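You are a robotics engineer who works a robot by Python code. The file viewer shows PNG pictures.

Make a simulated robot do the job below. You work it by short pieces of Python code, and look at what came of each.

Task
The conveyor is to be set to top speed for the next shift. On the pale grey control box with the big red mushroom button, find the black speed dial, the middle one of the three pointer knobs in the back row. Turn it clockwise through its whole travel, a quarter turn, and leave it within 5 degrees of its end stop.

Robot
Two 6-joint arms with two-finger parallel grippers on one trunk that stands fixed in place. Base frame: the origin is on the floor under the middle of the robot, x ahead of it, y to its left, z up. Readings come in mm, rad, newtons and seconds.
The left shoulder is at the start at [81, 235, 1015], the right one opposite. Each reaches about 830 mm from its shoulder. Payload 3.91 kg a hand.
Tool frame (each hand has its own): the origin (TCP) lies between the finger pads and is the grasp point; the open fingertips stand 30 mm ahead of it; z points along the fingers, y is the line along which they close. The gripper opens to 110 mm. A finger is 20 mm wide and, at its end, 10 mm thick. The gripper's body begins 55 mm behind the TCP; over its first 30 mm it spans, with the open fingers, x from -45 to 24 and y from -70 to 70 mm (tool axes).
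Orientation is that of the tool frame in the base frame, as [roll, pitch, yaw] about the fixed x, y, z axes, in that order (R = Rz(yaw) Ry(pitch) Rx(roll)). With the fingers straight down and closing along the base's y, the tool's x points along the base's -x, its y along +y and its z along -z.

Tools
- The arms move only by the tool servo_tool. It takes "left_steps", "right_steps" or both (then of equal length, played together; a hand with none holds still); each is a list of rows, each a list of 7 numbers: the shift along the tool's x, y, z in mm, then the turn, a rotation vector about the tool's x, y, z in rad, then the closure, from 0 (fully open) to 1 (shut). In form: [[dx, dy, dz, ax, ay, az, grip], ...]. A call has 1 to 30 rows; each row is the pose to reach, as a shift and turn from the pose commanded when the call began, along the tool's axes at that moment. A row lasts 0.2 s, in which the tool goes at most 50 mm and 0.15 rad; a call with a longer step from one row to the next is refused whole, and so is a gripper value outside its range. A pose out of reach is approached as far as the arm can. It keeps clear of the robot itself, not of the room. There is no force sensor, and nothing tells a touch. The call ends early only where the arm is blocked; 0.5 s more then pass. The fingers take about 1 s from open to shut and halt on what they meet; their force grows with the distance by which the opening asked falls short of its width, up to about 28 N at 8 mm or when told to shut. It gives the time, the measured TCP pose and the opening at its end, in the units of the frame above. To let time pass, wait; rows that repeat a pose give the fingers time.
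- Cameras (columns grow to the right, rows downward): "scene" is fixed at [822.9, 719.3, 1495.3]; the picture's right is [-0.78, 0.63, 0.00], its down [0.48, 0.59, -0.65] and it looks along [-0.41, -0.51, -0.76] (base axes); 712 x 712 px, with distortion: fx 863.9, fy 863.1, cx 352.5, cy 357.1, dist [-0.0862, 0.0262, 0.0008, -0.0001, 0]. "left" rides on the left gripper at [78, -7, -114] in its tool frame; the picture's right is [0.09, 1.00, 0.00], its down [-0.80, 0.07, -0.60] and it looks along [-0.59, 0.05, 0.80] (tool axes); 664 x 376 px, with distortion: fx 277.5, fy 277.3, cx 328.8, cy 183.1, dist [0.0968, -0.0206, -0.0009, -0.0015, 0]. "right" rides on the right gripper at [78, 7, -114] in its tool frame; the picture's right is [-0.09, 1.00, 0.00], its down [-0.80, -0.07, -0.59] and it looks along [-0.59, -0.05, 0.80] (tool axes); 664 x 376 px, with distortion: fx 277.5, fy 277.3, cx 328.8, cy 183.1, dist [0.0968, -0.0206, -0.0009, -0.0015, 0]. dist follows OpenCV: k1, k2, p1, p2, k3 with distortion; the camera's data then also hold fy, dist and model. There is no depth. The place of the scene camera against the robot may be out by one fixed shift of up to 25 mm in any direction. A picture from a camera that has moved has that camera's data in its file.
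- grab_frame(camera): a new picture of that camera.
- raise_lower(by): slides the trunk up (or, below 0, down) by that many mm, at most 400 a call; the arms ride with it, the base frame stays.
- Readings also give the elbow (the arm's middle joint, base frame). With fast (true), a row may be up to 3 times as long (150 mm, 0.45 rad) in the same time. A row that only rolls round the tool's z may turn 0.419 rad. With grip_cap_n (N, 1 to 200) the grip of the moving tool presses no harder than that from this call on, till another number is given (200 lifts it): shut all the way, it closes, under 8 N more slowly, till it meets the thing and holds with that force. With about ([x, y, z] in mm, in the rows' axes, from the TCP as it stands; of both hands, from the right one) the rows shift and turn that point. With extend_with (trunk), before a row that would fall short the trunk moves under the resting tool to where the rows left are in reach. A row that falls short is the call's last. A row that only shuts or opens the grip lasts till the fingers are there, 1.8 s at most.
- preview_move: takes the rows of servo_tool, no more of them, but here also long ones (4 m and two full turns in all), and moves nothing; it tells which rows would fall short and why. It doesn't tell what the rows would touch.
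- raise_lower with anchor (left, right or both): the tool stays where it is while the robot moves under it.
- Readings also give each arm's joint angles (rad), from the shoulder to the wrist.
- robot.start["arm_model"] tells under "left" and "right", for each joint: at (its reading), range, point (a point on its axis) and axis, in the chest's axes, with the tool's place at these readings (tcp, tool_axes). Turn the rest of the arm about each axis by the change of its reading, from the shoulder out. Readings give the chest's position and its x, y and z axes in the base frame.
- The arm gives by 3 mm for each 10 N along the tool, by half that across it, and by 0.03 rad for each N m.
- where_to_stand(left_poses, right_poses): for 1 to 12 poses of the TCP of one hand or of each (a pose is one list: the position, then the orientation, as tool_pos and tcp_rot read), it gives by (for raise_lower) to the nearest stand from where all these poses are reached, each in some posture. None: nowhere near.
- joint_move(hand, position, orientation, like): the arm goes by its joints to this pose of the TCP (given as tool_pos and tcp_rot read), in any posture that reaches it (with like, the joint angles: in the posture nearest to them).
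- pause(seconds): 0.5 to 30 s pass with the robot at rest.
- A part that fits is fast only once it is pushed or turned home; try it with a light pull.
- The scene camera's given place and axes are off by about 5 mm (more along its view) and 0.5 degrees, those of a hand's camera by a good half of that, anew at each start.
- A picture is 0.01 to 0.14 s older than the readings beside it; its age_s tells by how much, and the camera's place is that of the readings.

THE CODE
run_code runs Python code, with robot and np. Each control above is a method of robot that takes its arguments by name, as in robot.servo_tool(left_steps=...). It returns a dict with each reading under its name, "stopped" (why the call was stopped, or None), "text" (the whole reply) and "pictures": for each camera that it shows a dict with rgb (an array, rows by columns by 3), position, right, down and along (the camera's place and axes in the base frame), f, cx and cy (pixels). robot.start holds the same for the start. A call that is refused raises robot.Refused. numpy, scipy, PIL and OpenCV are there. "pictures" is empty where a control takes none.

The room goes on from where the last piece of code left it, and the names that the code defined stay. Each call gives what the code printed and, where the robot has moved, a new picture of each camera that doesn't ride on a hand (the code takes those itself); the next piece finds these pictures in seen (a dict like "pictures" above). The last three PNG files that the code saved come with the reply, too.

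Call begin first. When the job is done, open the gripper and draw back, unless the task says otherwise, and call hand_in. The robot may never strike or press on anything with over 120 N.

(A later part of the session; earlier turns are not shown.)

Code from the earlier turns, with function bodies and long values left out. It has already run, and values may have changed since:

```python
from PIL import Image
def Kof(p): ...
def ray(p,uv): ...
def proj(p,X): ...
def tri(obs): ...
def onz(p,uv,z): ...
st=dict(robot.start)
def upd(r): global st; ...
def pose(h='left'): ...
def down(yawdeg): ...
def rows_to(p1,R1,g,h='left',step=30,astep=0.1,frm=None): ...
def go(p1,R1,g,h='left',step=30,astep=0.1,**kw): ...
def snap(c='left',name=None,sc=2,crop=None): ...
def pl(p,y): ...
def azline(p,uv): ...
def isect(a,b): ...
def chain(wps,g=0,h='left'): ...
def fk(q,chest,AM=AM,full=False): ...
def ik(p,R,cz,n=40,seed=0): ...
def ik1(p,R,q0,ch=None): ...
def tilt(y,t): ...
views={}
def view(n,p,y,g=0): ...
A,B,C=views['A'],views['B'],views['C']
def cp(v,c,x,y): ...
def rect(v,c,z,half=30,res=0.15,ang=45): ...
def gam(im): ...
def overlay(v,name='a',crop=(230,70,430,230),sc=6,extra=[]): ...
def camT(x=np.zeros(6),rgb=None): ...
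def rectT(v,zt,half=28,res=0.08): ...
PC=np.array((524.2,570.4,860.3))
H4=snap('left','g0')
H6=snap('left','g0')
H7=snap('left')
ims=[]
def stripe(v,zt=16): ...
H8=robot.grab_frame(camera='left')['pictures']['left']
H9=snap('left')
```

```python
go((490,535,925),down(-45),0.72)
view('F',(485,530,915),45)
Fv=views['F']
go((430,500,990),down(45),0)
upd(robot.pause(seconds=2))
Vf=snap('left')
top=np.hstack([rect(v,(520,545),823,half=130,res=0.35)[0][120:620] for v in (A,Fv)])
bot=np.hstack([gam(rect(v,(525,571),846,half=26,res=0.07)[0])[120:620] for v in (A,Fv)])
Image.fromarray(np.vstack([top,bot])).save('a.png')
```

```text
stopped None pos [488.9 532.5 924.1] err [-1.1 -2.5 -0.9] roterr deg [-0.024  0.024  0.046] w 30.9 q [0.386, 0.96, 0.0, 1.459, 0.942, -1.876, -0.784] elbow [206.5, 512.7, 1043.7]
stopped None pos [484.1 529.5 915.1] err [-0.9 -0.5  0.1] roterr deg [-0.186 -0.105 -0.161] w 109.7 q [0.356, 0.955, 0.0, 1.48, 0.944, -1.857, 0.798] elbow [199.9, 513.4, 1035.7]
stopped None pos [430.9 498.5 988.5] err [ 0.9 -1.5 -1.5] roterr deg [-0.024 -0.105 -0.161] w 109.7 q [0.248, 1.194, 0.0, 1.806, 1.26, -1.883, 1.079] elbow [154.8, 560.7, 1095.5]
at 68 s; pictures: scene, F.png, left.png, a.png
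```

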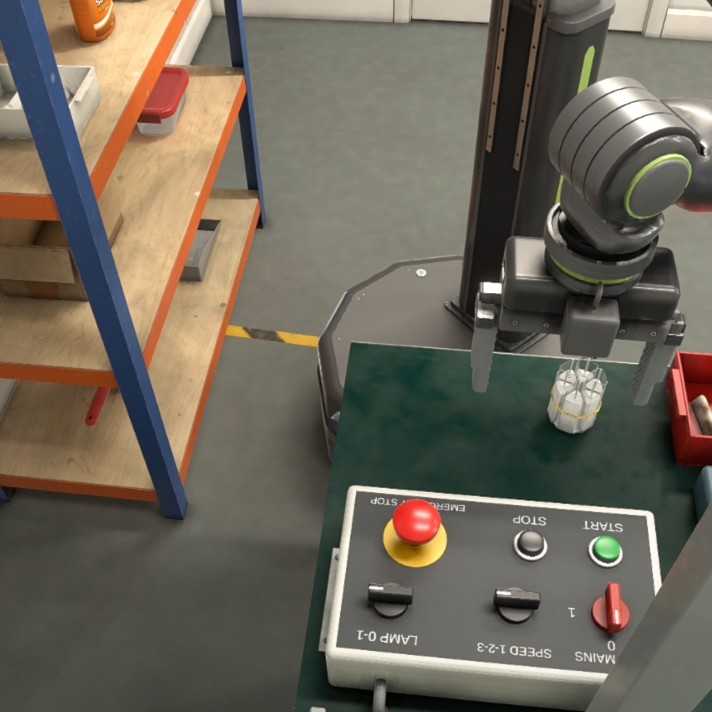

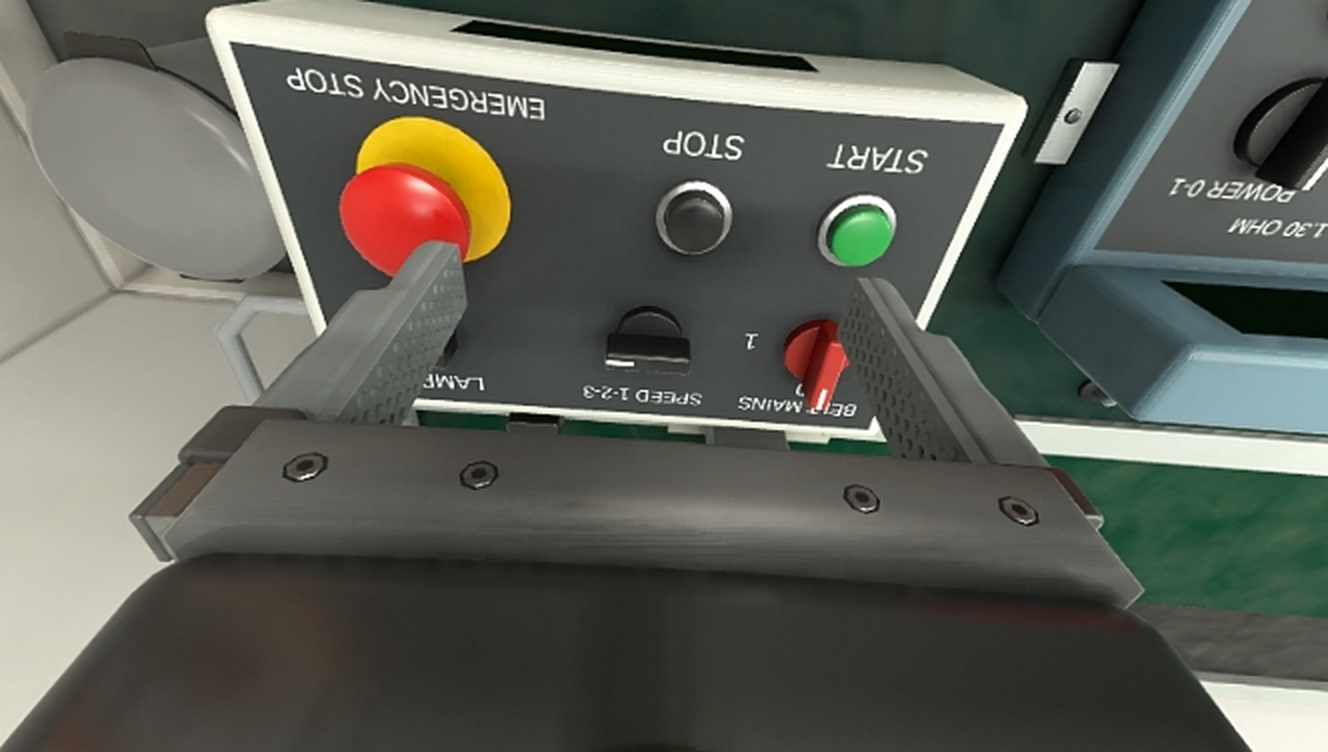

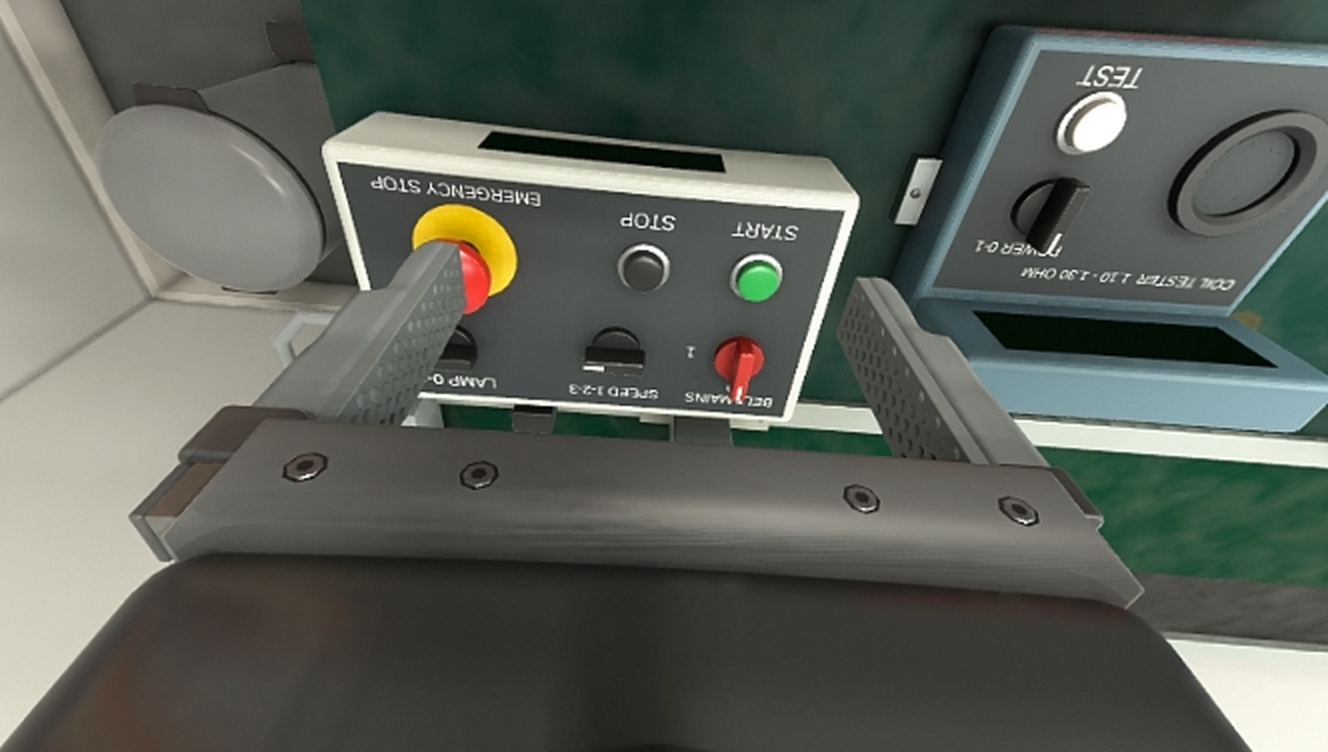

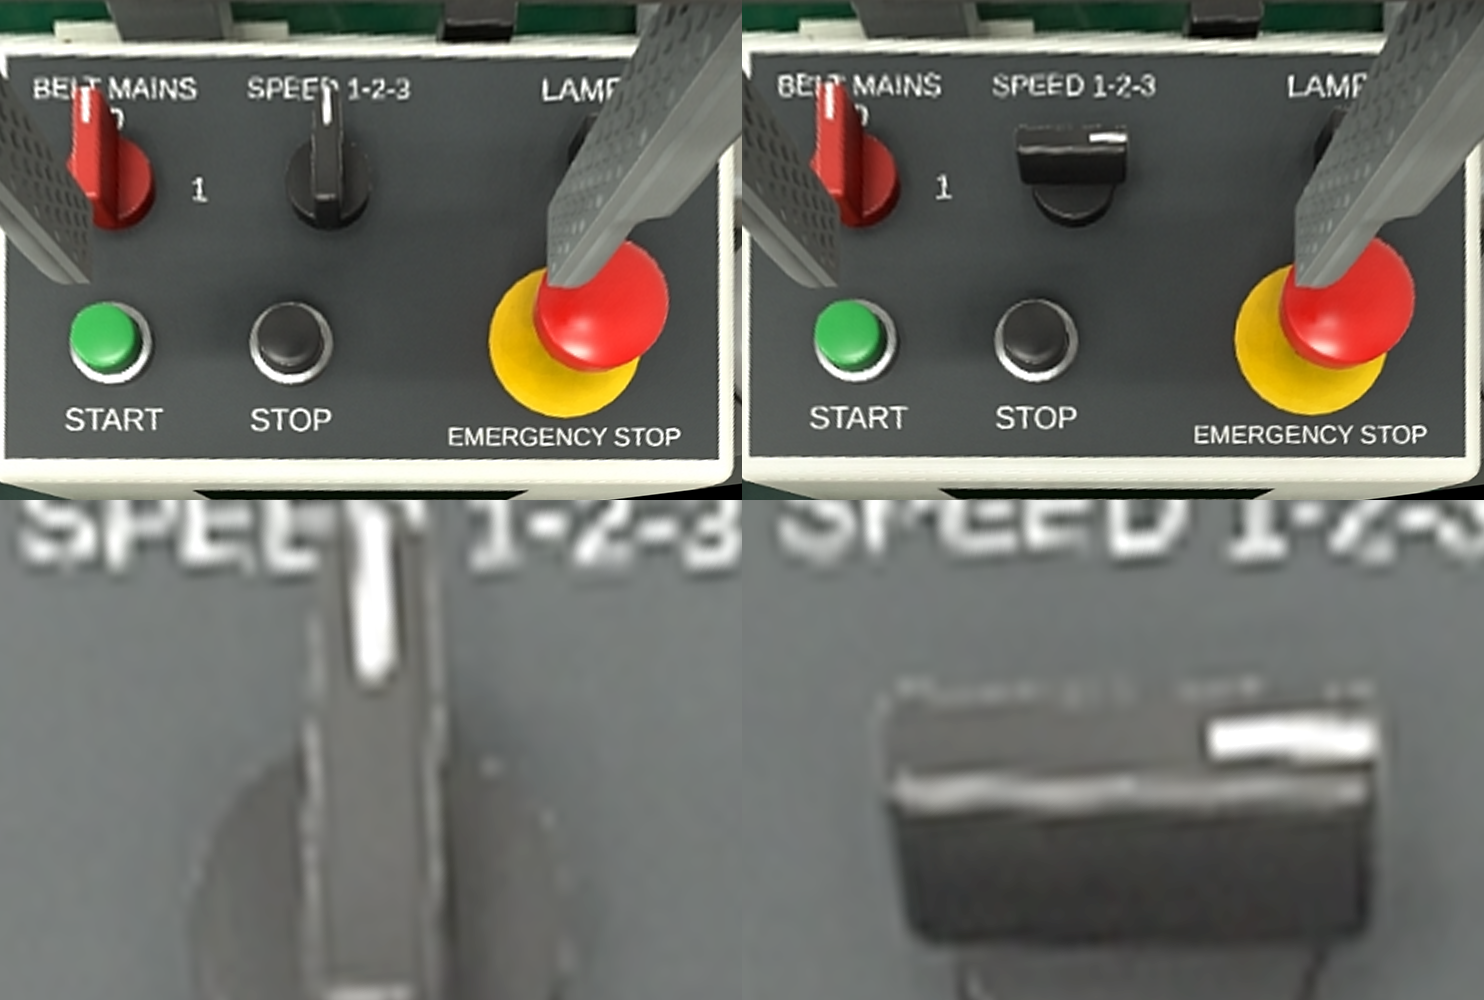

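Request:
hand_in()

```text
Handed in.
```

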